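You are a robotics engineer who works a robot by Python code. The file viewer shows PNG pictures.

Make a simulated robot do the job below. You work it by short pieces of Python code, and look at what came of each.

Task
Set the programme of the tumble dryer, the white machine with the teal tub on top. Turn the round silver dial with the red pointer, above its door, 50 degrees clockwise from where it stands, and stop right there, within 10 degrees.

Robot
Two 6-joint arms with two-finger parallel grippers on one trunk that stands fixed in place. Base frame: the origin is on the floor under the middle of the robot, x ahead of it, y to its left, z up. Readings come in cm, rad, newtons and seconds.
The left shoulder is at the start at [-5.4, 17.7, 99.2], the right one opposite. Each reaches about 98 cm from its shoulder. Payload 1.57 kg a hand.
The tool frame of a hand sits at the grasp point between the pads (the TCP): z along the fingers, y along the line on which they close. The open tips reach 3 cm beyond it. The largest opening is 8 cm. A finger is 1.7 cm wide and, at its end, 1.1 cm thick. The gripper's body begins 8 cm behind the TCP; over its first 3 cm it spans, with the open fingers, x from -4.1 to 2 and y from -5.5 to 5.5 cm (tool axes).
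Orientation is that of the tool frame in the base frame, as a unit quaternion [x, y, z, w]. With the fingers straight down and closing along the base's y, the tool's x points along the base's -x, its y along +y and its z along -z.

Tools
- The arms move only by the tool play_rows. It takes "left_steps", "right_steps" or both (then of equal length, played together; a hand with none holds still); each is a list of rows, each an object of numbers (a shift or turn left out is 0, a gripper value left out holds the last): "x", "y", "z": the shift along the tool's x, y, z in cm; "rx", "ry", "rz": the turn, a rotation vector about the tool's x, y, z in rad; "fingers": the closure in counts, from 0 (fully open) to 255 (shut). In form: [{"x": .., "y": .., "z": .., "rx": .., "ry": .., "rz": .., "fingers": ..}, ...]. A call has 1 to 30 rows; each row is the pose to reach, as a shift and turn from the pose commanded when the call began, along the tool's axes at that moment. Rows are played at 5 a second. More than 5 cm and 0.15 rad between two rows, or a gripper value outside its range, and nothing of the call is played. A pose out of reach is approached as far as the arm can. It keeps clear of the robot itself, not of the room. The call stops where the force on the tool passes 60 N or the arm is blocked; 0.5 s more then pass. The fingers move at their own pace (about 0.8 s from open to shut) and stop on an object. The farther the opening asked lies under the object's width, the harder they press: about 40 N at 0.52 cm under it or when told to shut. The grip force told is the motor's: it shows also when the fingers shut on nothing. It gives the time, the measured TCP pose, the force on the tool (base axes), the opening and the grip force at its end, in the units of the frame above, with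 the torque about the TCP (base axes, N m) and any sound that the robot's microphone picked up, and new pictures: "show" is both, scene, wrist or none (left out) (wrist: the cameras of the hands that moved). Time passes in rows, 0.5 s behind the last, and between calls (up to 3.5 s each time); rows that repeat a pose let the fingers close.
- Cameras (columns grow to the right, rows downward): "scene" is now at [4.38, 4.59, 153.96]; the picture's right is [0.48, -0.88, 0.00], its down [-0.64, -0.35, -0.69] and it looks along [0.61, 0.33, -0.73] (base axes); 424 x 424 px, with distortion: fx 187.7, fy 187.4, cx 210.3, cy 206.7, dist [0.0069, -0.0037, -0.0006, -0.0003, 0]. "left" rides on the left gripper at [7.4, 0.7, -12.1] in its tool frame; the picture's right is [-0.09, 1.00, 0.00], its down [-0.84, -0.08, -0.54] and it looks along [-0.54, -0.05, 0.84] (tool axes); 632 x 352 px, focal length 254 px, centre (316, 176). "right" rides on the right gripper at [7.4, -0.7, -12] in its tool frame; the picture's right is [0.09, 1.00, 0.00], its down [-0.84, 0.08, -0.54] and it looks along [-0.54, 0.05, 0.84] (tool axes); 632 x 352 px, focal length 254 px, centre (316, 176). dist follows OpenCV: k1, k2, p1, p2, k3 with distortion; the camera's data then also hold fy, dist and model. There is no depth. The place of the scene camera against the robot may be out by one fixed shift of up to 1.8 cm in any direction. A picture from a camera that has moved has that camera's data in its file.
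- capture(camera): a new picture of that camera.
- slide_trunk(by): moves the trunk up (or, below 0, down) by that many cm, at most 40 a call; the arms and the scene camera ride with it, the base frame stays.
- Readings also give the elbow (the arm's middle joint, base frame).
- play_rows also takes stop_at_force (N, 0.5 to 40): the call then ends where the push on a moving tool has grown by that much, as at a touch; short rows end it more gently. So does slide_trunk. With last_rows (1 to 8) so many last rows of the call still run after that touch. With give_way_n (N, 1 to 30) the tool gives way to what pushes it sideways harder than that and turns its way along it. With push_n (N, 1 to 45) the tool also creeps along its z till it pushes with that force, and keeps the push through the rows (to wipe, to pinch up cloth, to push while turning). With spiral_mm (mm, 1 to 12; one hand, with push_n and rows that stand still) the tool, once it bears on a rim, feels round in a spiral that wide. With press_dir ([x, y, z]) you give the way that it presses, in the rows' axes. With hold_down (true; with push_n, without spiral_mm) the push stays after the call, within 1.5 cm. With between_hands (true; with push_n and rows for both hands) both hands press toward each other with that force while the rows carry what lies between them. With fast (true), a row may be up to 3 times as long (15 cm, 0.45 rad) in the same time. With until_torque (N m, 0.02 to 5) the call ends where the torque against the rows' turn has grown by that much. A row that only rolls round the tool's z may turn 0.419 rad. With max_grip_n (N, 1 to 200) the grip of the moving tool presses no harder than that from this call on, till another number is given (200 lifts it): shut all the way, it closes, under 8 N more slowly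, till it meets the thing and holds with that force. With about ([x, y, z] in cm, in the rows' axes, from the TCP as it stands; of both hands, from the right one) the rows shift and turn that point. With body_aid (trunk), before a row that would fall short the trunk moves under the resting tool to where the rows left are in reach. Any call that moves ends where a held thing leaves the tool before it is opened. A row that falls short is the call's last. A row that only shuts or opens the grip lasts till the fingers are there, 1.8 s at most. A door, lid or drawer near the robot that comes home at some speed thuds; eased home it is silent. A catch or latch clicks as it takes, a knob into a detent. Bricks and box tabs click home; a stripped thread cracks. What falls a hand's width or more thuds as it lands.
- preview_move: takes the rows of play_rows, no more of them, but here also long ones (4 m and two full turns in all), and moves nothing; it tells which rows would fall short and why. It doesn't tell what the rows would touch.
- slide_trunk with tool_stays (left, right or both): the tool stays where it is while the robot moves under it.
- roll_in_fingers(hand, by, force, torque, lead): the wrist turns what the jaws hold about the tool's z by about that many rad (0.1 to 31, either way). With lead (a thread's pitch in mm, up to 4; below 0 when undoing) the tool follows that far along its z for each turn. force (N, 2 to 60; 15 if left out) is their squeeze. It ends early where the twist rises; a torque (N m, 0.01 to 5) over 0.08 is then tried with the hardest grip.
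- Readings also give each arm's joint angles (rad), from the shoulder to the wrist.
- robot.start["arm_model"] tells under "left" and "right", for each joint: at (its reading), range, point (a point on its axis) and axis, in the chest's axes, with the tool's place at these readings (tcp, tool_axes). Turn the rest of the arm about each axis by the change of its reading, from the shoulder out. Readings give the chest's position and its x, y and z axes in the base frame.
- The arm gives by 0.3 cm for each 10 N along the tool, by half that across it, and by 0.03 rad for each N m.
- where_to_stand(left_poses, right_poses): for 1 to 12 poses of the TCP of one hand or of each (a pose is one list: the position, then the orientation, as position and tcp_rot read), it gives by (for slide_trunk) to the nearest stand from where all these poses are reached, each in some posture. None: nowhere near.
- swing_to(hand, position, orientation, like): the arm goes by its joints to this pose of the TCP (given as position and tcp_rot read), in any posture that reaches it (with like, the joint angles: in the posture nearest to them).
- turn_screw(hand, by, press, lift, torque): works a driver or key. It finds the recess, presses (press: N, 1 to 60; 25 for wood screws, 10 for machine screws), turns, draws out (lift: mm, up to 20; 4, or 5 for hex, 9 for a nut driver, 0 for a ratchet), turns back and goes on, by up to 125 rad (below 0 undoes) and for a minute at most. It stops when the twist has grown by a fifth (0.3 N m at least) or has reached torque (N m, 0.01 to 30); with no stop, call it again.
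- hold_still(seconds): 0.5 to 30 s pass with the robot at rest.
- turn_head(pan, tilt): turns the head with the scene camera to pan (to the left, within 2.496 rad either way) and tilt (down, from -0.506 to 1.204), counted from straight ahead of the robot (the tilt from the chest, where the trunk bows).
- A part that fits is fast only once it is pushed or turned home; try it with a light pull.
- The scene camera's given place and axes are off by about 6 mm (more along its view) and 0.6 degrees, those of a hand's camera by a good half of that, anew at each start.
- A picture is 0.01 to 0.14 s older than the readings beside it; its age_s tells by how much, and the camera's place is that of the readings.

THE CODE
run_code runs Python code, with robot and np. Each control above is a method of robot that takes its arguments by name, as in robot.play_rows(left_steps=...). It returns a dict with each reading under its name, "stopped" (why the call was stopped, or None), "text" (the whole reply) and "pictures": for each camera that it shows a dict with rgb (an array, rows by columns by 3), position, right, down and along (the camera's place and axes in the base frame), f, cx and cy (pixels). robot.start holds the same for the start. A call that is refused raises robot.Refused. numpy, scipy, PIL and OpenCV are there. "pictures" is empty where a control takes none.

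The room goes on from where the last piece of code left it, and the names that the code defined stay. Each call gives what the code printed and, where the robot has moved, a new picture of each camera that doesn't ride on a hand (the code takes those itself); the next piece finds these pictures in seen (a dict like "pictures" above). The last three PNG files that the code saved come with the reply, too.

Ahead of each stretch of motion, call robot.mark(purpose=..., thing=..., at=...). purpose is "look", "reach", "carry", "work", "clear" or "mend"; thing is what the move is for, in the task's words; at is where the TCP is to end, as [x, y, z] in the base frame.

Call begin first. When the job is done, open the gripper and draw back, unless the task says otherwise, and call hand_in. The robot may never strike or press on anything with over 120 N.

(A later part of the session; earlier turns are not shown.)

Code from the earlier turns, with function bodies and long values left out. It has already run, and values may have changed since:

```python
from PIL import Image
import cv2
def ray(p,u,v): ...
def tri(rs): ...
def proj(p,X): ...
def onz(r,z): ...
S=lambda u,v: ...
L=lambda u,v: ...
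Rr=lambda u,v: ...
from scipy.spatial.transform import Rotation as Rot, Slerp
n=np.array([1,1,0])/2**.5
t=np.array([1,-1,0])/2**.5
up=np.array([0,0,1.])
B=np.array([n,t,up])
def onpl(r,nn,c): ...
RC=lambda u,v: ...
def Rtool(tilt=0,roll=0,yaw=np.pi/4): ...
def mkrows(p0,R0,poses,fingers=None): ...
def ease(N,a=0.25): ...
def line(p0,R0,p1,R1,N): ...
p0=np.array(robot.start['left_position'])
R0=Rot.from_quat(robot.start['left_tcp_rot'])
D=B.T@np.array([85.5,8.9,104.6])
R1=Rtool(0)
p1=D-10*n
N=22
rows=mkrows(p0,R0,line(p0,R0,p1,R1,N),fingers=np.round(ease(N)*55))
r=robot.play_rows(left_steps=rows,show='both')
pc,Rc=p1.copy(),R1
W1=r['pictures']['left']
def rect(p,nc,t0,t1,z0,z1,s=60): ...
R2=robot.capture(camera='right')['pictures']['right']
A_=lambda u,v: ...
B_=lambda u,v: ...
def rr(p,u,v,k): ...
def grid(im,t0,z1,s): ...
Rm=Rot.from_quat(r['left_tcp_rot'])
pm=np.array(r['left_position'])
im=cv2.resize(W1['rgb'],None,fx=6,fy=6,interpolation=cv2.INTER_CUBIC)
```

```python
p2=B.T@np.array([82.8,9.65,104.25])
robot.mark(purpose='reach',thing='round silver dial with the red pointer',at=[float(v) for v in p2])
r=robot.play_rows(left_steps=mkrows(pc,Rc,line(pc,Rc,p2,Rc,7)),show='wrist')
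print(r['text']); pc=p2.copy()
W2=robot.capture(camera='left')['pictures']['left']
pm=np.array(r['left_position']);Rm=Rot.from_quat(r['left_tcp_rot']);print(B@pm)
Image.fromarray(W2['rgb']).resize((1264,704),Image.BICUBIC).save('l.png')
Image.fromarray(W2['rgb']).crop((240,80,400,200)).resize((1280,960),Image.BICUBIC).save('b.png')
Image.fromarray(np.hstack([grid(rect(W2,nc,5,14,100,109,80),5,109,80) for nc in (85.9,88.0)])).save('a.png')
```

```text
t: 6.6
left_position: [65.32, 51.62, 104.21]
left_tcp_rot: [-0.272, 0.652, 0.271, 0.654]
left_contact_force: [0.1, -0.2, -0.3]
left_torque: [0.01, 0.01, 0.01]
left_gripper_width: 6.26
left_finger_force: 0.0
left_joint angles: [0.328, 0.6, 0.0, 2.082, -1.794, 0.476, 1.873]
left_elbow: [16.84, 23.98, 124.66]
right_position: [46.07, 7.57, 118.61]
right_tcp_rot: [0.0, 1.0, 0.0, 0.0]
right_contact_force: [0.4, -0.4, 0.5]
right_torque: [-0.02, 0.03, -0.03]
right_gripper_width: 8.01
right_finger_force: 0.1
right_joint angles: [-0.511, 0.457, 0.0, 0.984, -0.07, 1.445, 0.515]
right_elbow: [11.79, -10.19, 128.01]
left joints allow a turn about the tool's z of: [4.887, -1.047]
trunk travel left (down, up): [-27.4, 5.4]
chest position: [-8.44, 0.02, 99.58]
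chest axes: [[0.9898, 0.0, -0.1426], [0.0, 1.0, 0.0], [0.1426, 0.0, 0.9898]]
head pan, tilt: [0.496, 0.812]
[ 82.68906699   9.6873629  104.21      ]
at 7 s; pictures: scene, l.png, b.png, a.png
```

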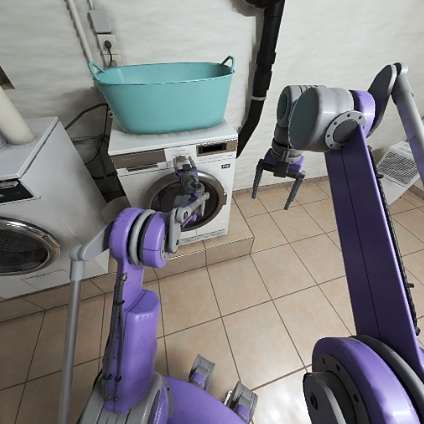

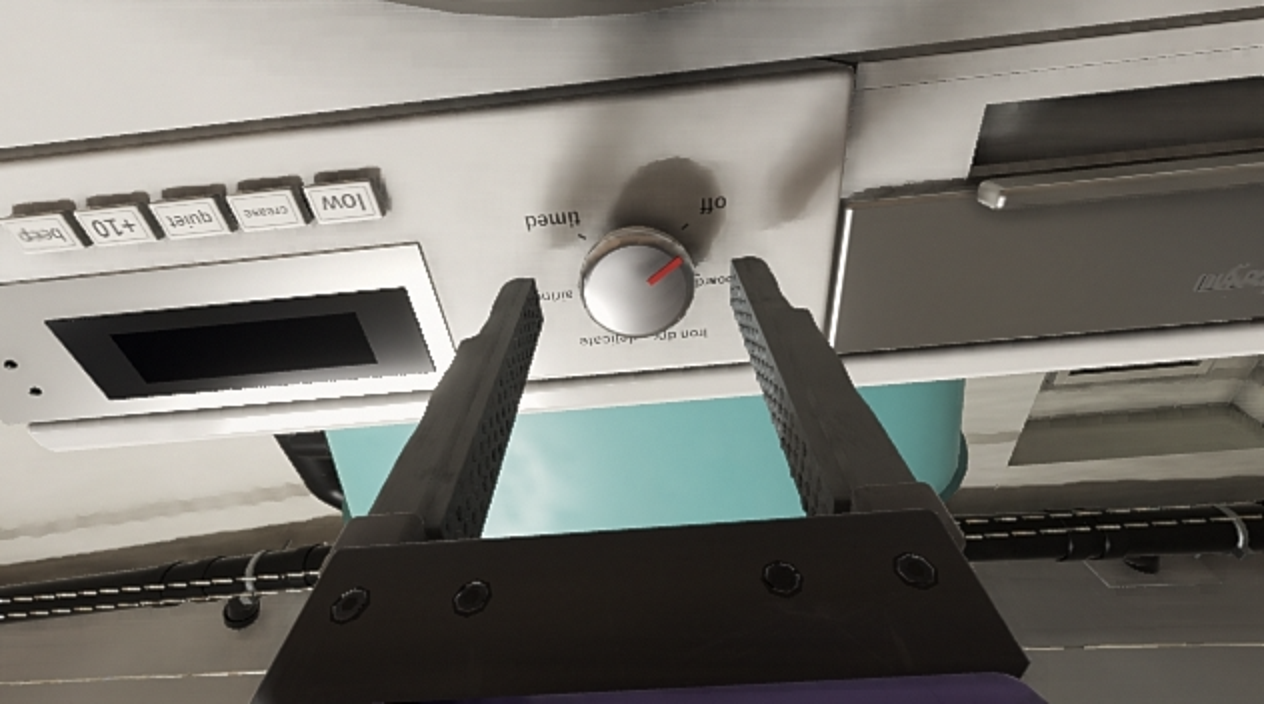

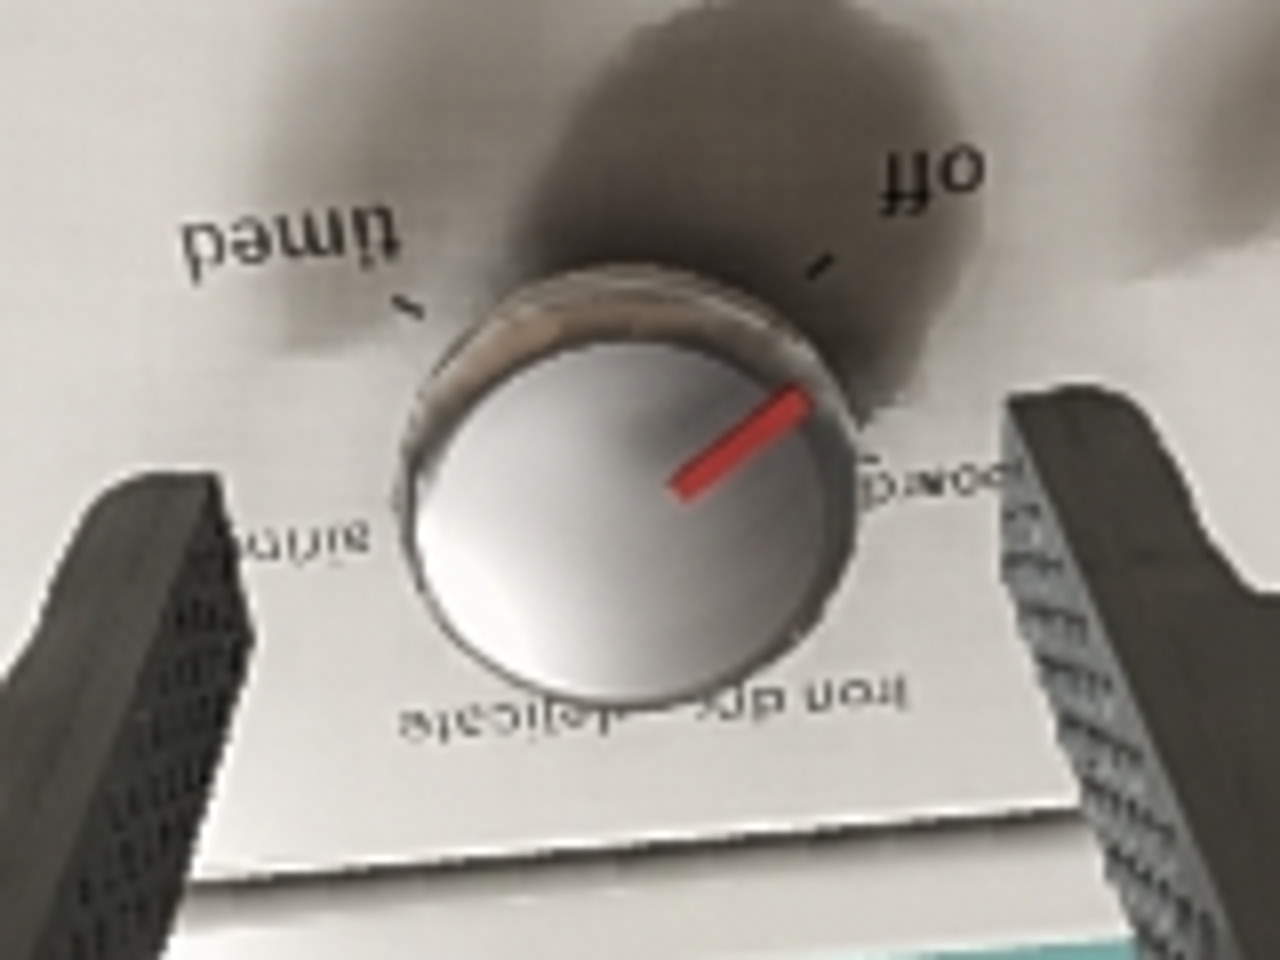

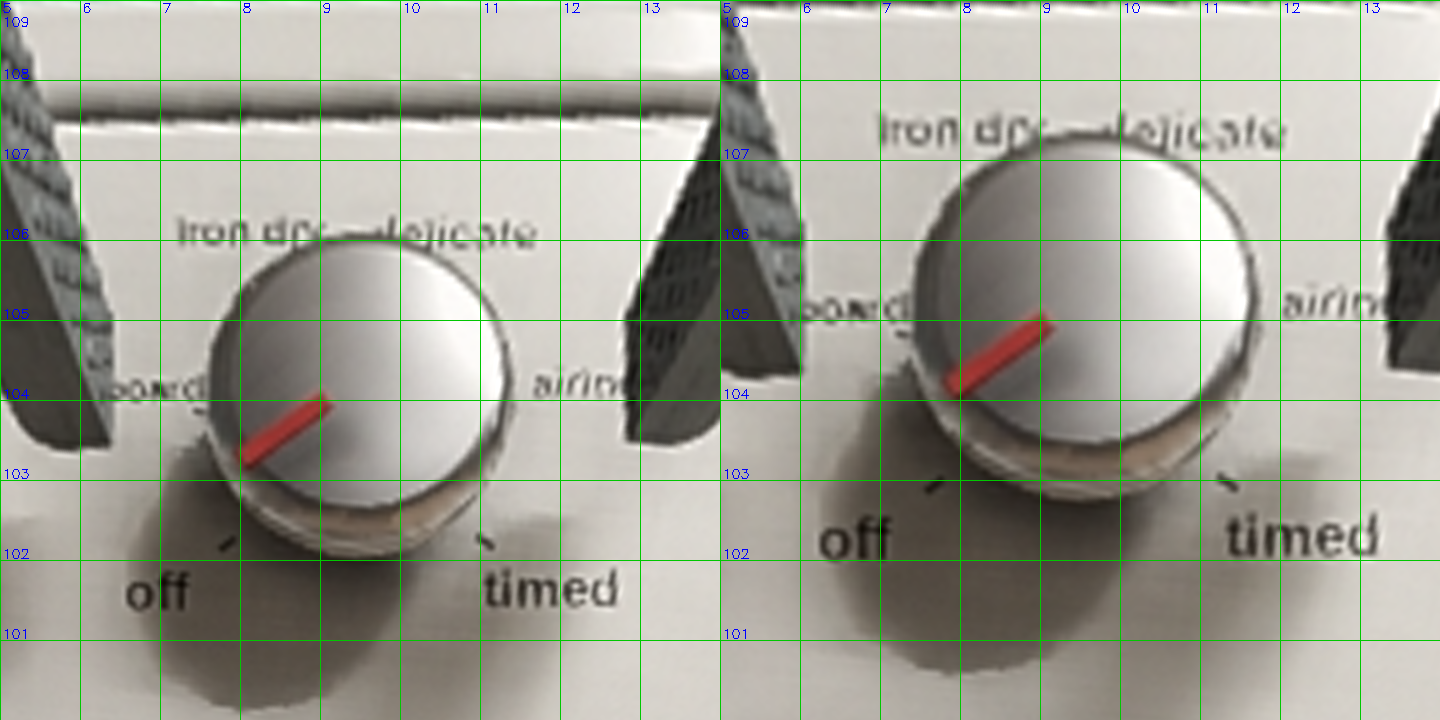

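```python
def ptr(p,nc=85.8):
    im=rect(p,nc,6.5,12.5,101.3,107.3,80).astype(float)
    m=(im[...,0]-np.maximum(im[...,1],im[...,2])>55)
    v,u=np.nonzero(m); Q=np.c_[6.5+u/80,107.3-v/80]; c=Q.mean(0)
    w,V=np.linalg.eigh(np.cov(Q.T)); d=V[:,1]; e=c-[9.52,104.27]
    if d@e<0:d=-d
    return round(np.degrees(np.arctan2(d[0],d[1])),1),round(np.degrees(np.arctan2(e[0],e[1])),1),c.round(2),m.sum()
print('pointer, deg clockwise from up',ptr(W1),ptr(W2))
p3=B.T@np.array([84.4,9.57,104.28])
robot.mark(purpose='reach',thing='round silver dial with the red pointer',at=[float(v) for v in p3])
poses=line(pc,Rc,p3,Rc,3)+[(p3,Rc)]*3
r=robot.play_rows(left_steps=mkrows(pc,Rc,poses,fingers=[65,80,95,255,255,255]),max_grip_n=25,show='wrist')
print(r['text']); pc=p3.copy()
W3=r['pictures']['left']
print(B@np.array(r['left_position']),ptr(W3))
Image.fromarray(W3['rgb']).crop((220,80,420,230)).resize((1200,900),Image.BICUBIC).save('b.png')
```

```text
pointer, deg clockwise from up (np.float64(-125.4), np.float64(-124.7), array([  8.44, 103.52]), np.int64(1964)) (np.float64(-125.3), np.float64(-124.8), array([  8.54, 103.59]), np.int64(2039))
t: 8.5
left_position: [66.43, 52.99, 104.3]
left_tcp_rot: [-0.272, 0.653, 0.271, 0.653]
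left_contact_force: [0.3, -1.1, -0.4]
left_mean force: [0.07, -0.13, 0.08]
left_torque: [-0.01, 0.01, -0.06]
left_gripper_width: 3.96
left_finger_force: 23.1
left_joint angles: [0.342, 0.635, 0.0, 2.047, -1.799, 0.463, 1.88]
left_elbow: [17.69, 24.74, 123.86]
right_position: [46.07, 7.57, 118.61]
right_tcp_rot: [0.0, 1.0, 0.0, 0.0]
right_contact_force: [-0.7, -0.2, 0.7]
right_mean force: [-0.28, 0.2, -0.03]
right_torque: [-0.02, -0.02, 0.01]
right_gripper_width: 8.01
right_finger_force: 0.1
right_joint angles: [-0.511, 0.457, 0.0, 0.984, -0.07, 1.445, 0.515]
right_elbow: [11.79, -10.19, 128.01]
left joints allow a turn about the tool's z of: [4.887, -1.047]
trunk travel left (down, up): [-27.4, 5.4]
chest position: [-8.44, 0.02, 99.58]
chest axes: [[0.9898, 0.0, -0.1426], [0.0, 1.0, 0.0], [0.1426, 0.0, 0.9898]]
head pan, tilt: [0.496, 0.812]
[ 84.44269181   9.50351514 104.3       ] (np.float64(-125.5), np.float64(-122.3), array([  8.53, 103.64]), np.int64(1813))
at 9 s; pictures: scene, b.png
```

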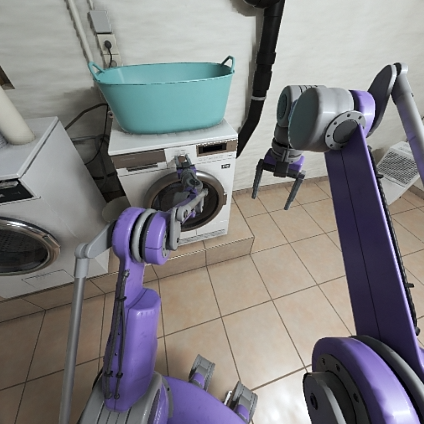

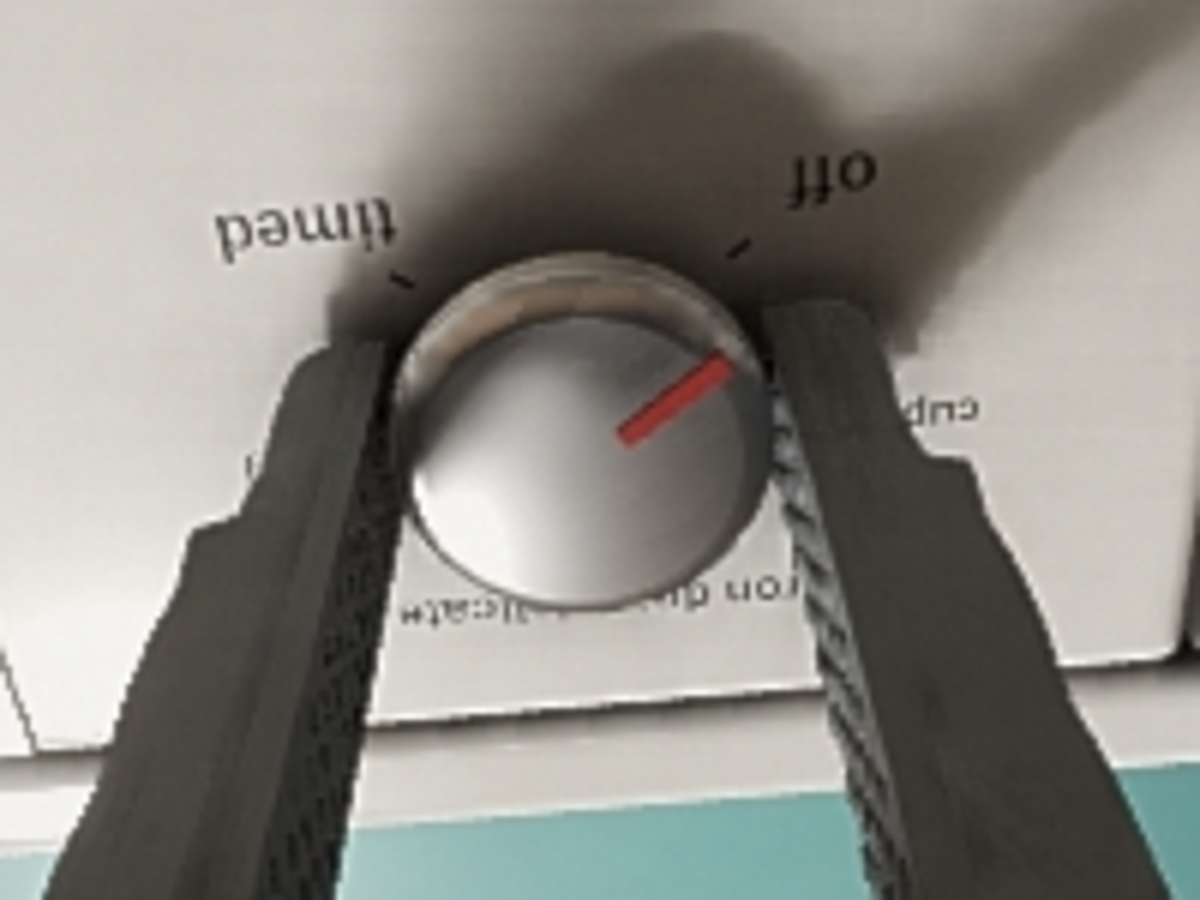

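```python
robot.mark(purpose='work',thing='round silver dial with the red pointer',at=[float(v) for v in pc])
ang=np.radians(50)
r=robot.play_rows(left_steps=[{'rz':float(ang*s)} for s in ease(10)],until_torque=0.5,show='wrist')
print(r['stopped']);print(r['text'])
Rm=Rot.from_quat(r['left_tcp_rot']);print(np.degrees((Rc.inv()*Rm).as_rotvec()))
W4=robot.capture(camera='left')['pictures']['left']
print(B@np.array(r['left_position']),ptr(W4))
Image.fromarray(W4['rgb']).resize((1264,704),Image.BICUBIC).save('l.png')
Image.fromarray(grid(rect(W4,85.8,5,14,100,109,80),5,109,80)).save('a.png')
```

```text
None
t: 10.9
left_position: [66.48, 52.94, 104.27]
left_tcp_rot: [0.031, 0.705, 0.524, 0.476]
left_contact_force: [0.2, 0.7, 0.5]
left_torque: [0.07, -0.13, 0.04]
left_gripper_width: 3.96
left_finger_force: 22.8
left_joint angles: [0.342, 0.637, 0.0, 2.047, -1.803, 0.461, 1.007]
left_elbow: [17.6, 24.54, 123.95]
right_position: [46.08, 7.57, 118.61]
right_tcp_rot: [0.0, 1.0, 0.0, 0.0]
right_contact_force: [0.2, -0.4, 0.3]
right_torque: [0.02, 0.03, 0.01]
right_gripper_width: 8.01
right_finger_force: 0.0
right_joint angles: [-0.511, 0.457, 0.0, 0.984, -0.07, 1.445, 0.515]
right_elbow: [11.79, -10.19, 128.01]
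left joints allow a turn about the tool's z of: [4.014, -1.92]
trunk travel left (down, up): [-27.4, 5.4]
chest position: [-8.43, 0.02, 99.58]
chest axes: [[0.9898, 0.0, -0.1427], [0.0, 1.0, 0.0], [0.1427, 0.0, 0.9898]]
head pan, tilt: [0.496, 0.812]
heard: click
[-0.29499511 -0.06872734 50.26610747]
[ 84.44269181   9.57422582 104.27      ] (np.float64(-74.9), np.float64(-78.8), array([  8.25, 104.52]), np.int64(1172))
at 11 s; pictures: scene, l.png, a.png
```

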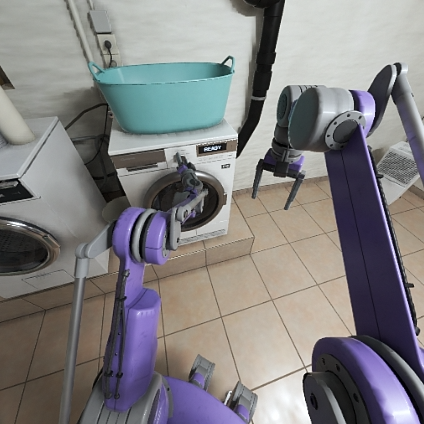

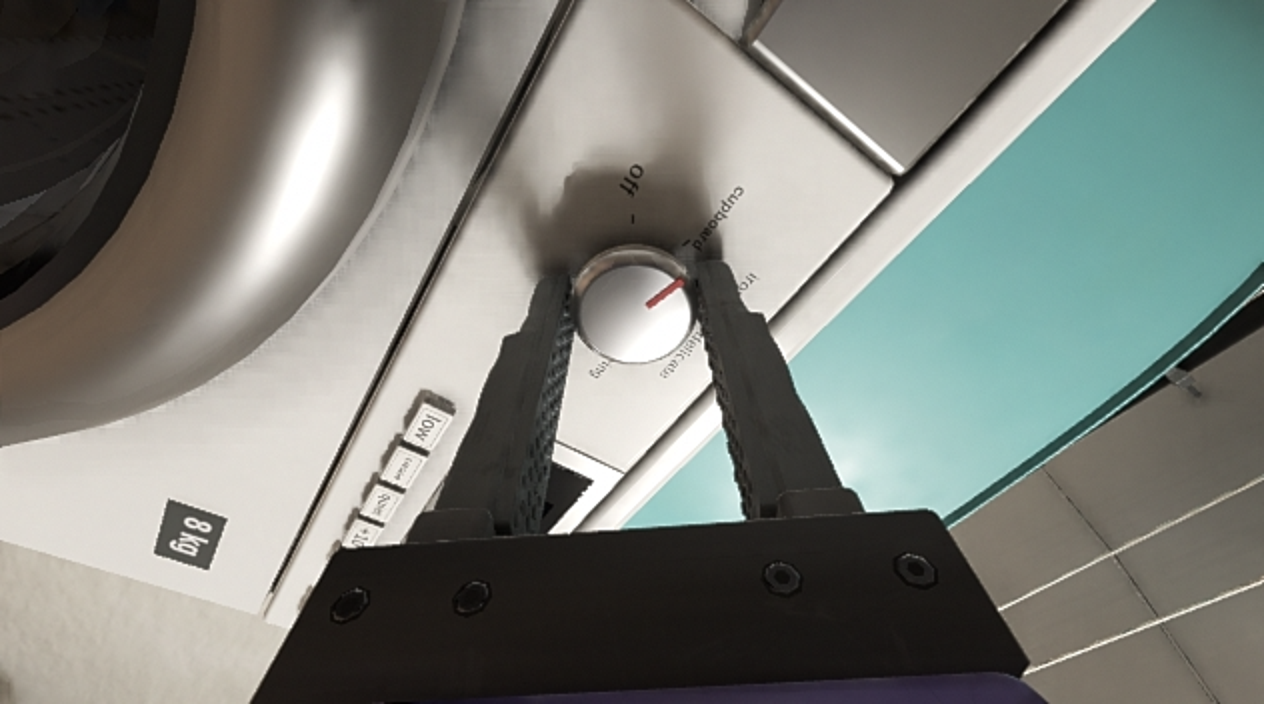

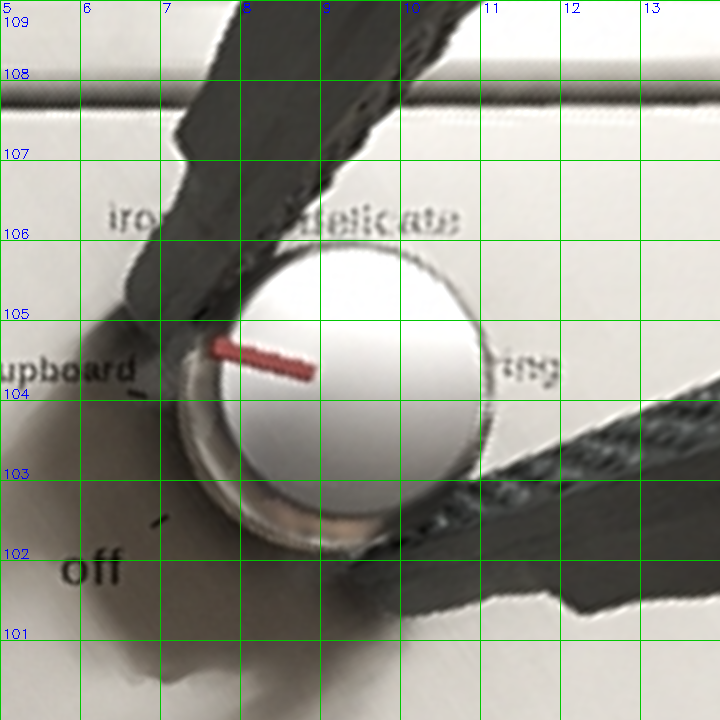

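```python
Rc=Rtool(0,ang)
p5=pc-15*n
robot.mark(purpose='clear',thing='round silver dial with the red pointer',at=[float(v) for v in p5])
rows=[{'fingers':0}]+[{'z':float(-15*s),'fingers':0} for s in ease(9)]
r=robot.play_rows(left_steps=rows,show='both')
print(r['stopped']);print(r['text'])
W5=robot.capture(camera='left')['pictures']['left']
print(ptr(W5))
Image.fromarray(W5['rgb']).resize((1264,704),Image.BICUBIC).save('l.png')
Image.fromarray(np.vstack([rect(q,87.9,-5,35,97,112,30) for q in [W1,W5]])).save('c.png')
```

```text
None
t: 13.7
left_position: [55.79, 42.31, 104.25]
left_tcp_rot: [0.031, 0.705, 0.524, 0.476]
left_contact_force: [0.7, 0.6, -0.9]
left_torque: [-0.04, 0.0, 0.0]
left_gripper_width: 7.96
left_finger_force: 0.0
left_joint angles: [0.201, 0.344, 0.0, 2.285, -1.754, 0.599, 0.948]
left_elbow: [10.28, 19.88, 129.79]
right_position: [46.07, 7.58, 118.61]
right_tcp_rot: [0.0, 1.0, 0.0, 0.0]
right_contact_force: [0.9, -0.3, 0.5]
right_torque: [-0.03, 0.0, 0.03]
right_gripper_width: 8.01
right_finger_force: 0.0
right_joint angles: [-0.511, 0.457, 0.0, 0.984, -0.07, 1.445, 0.515]
right_elbow: [11.79, -10.19, 128.01]
left joints allow a turn about the tool's z of: [3.84, -1.92]
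trunk travel left (down, up): [-27.4, 5.4]
chest position: [-8.44, 0.02, 99.58]
chest axes: [[0.9898, 0.0, -0.1425], [0.0, 1.0, 0.0], [0.1425, 0.0, 0.9898]]
head pan, tilt: [0.496, 0.812]
(np.float64(-74.5), np.float64(-73.1), array([  8.47, 104.59]), np.int64(1599))
at 14 s; pictures: scene, l.png, c.png
```

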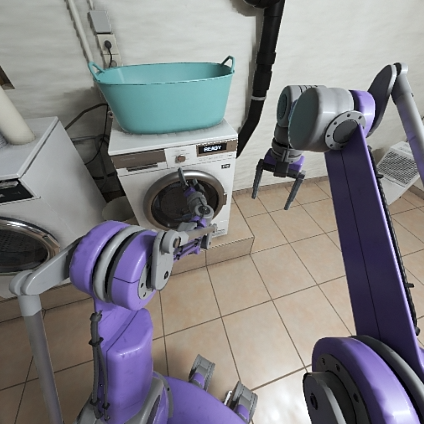

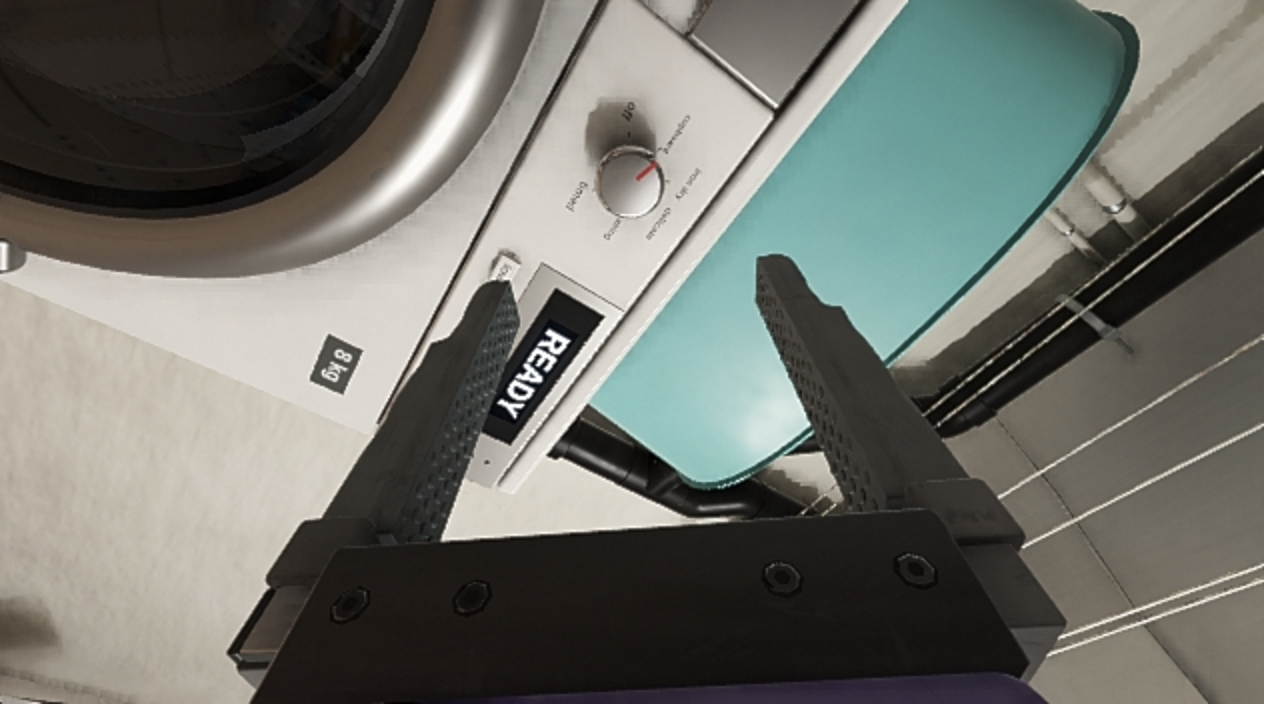

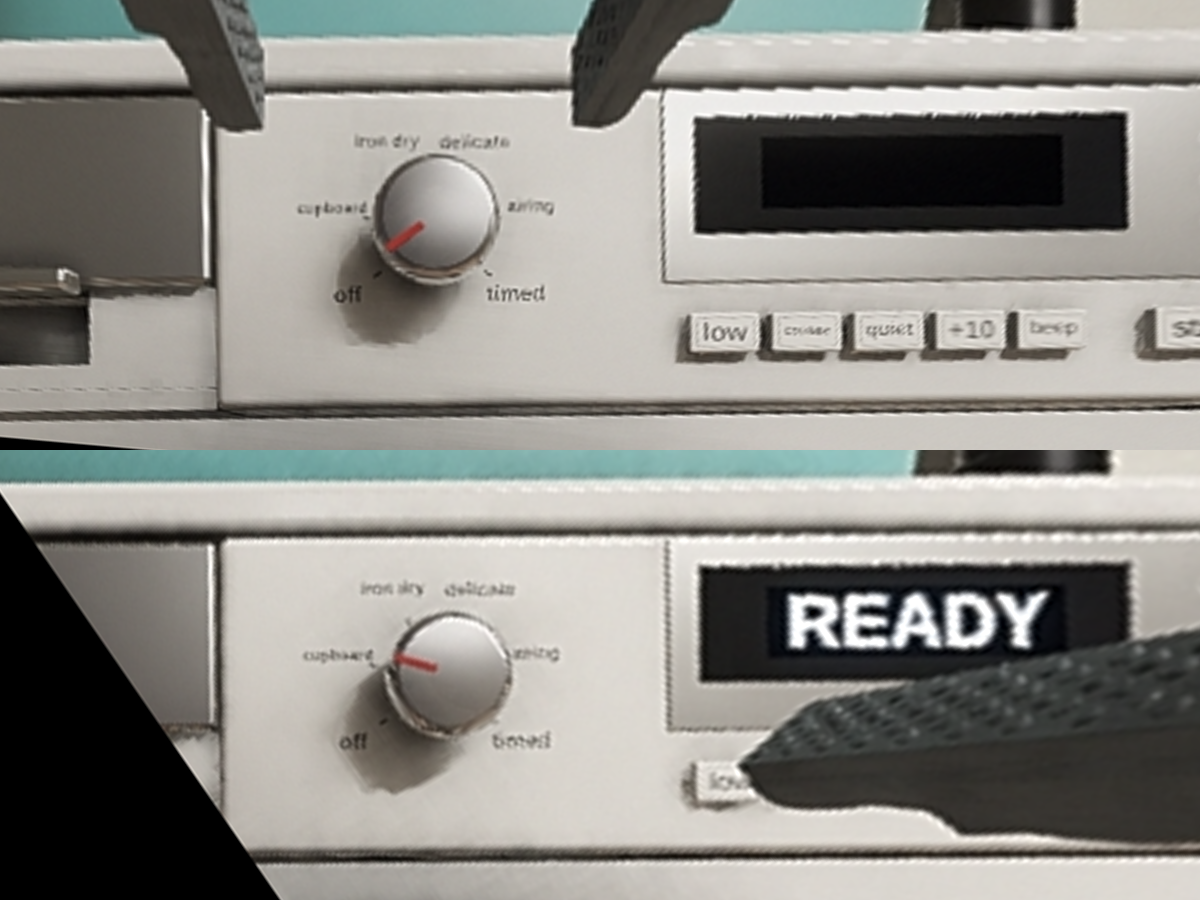

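Request:
hand_in()

```text
Handed in.
```

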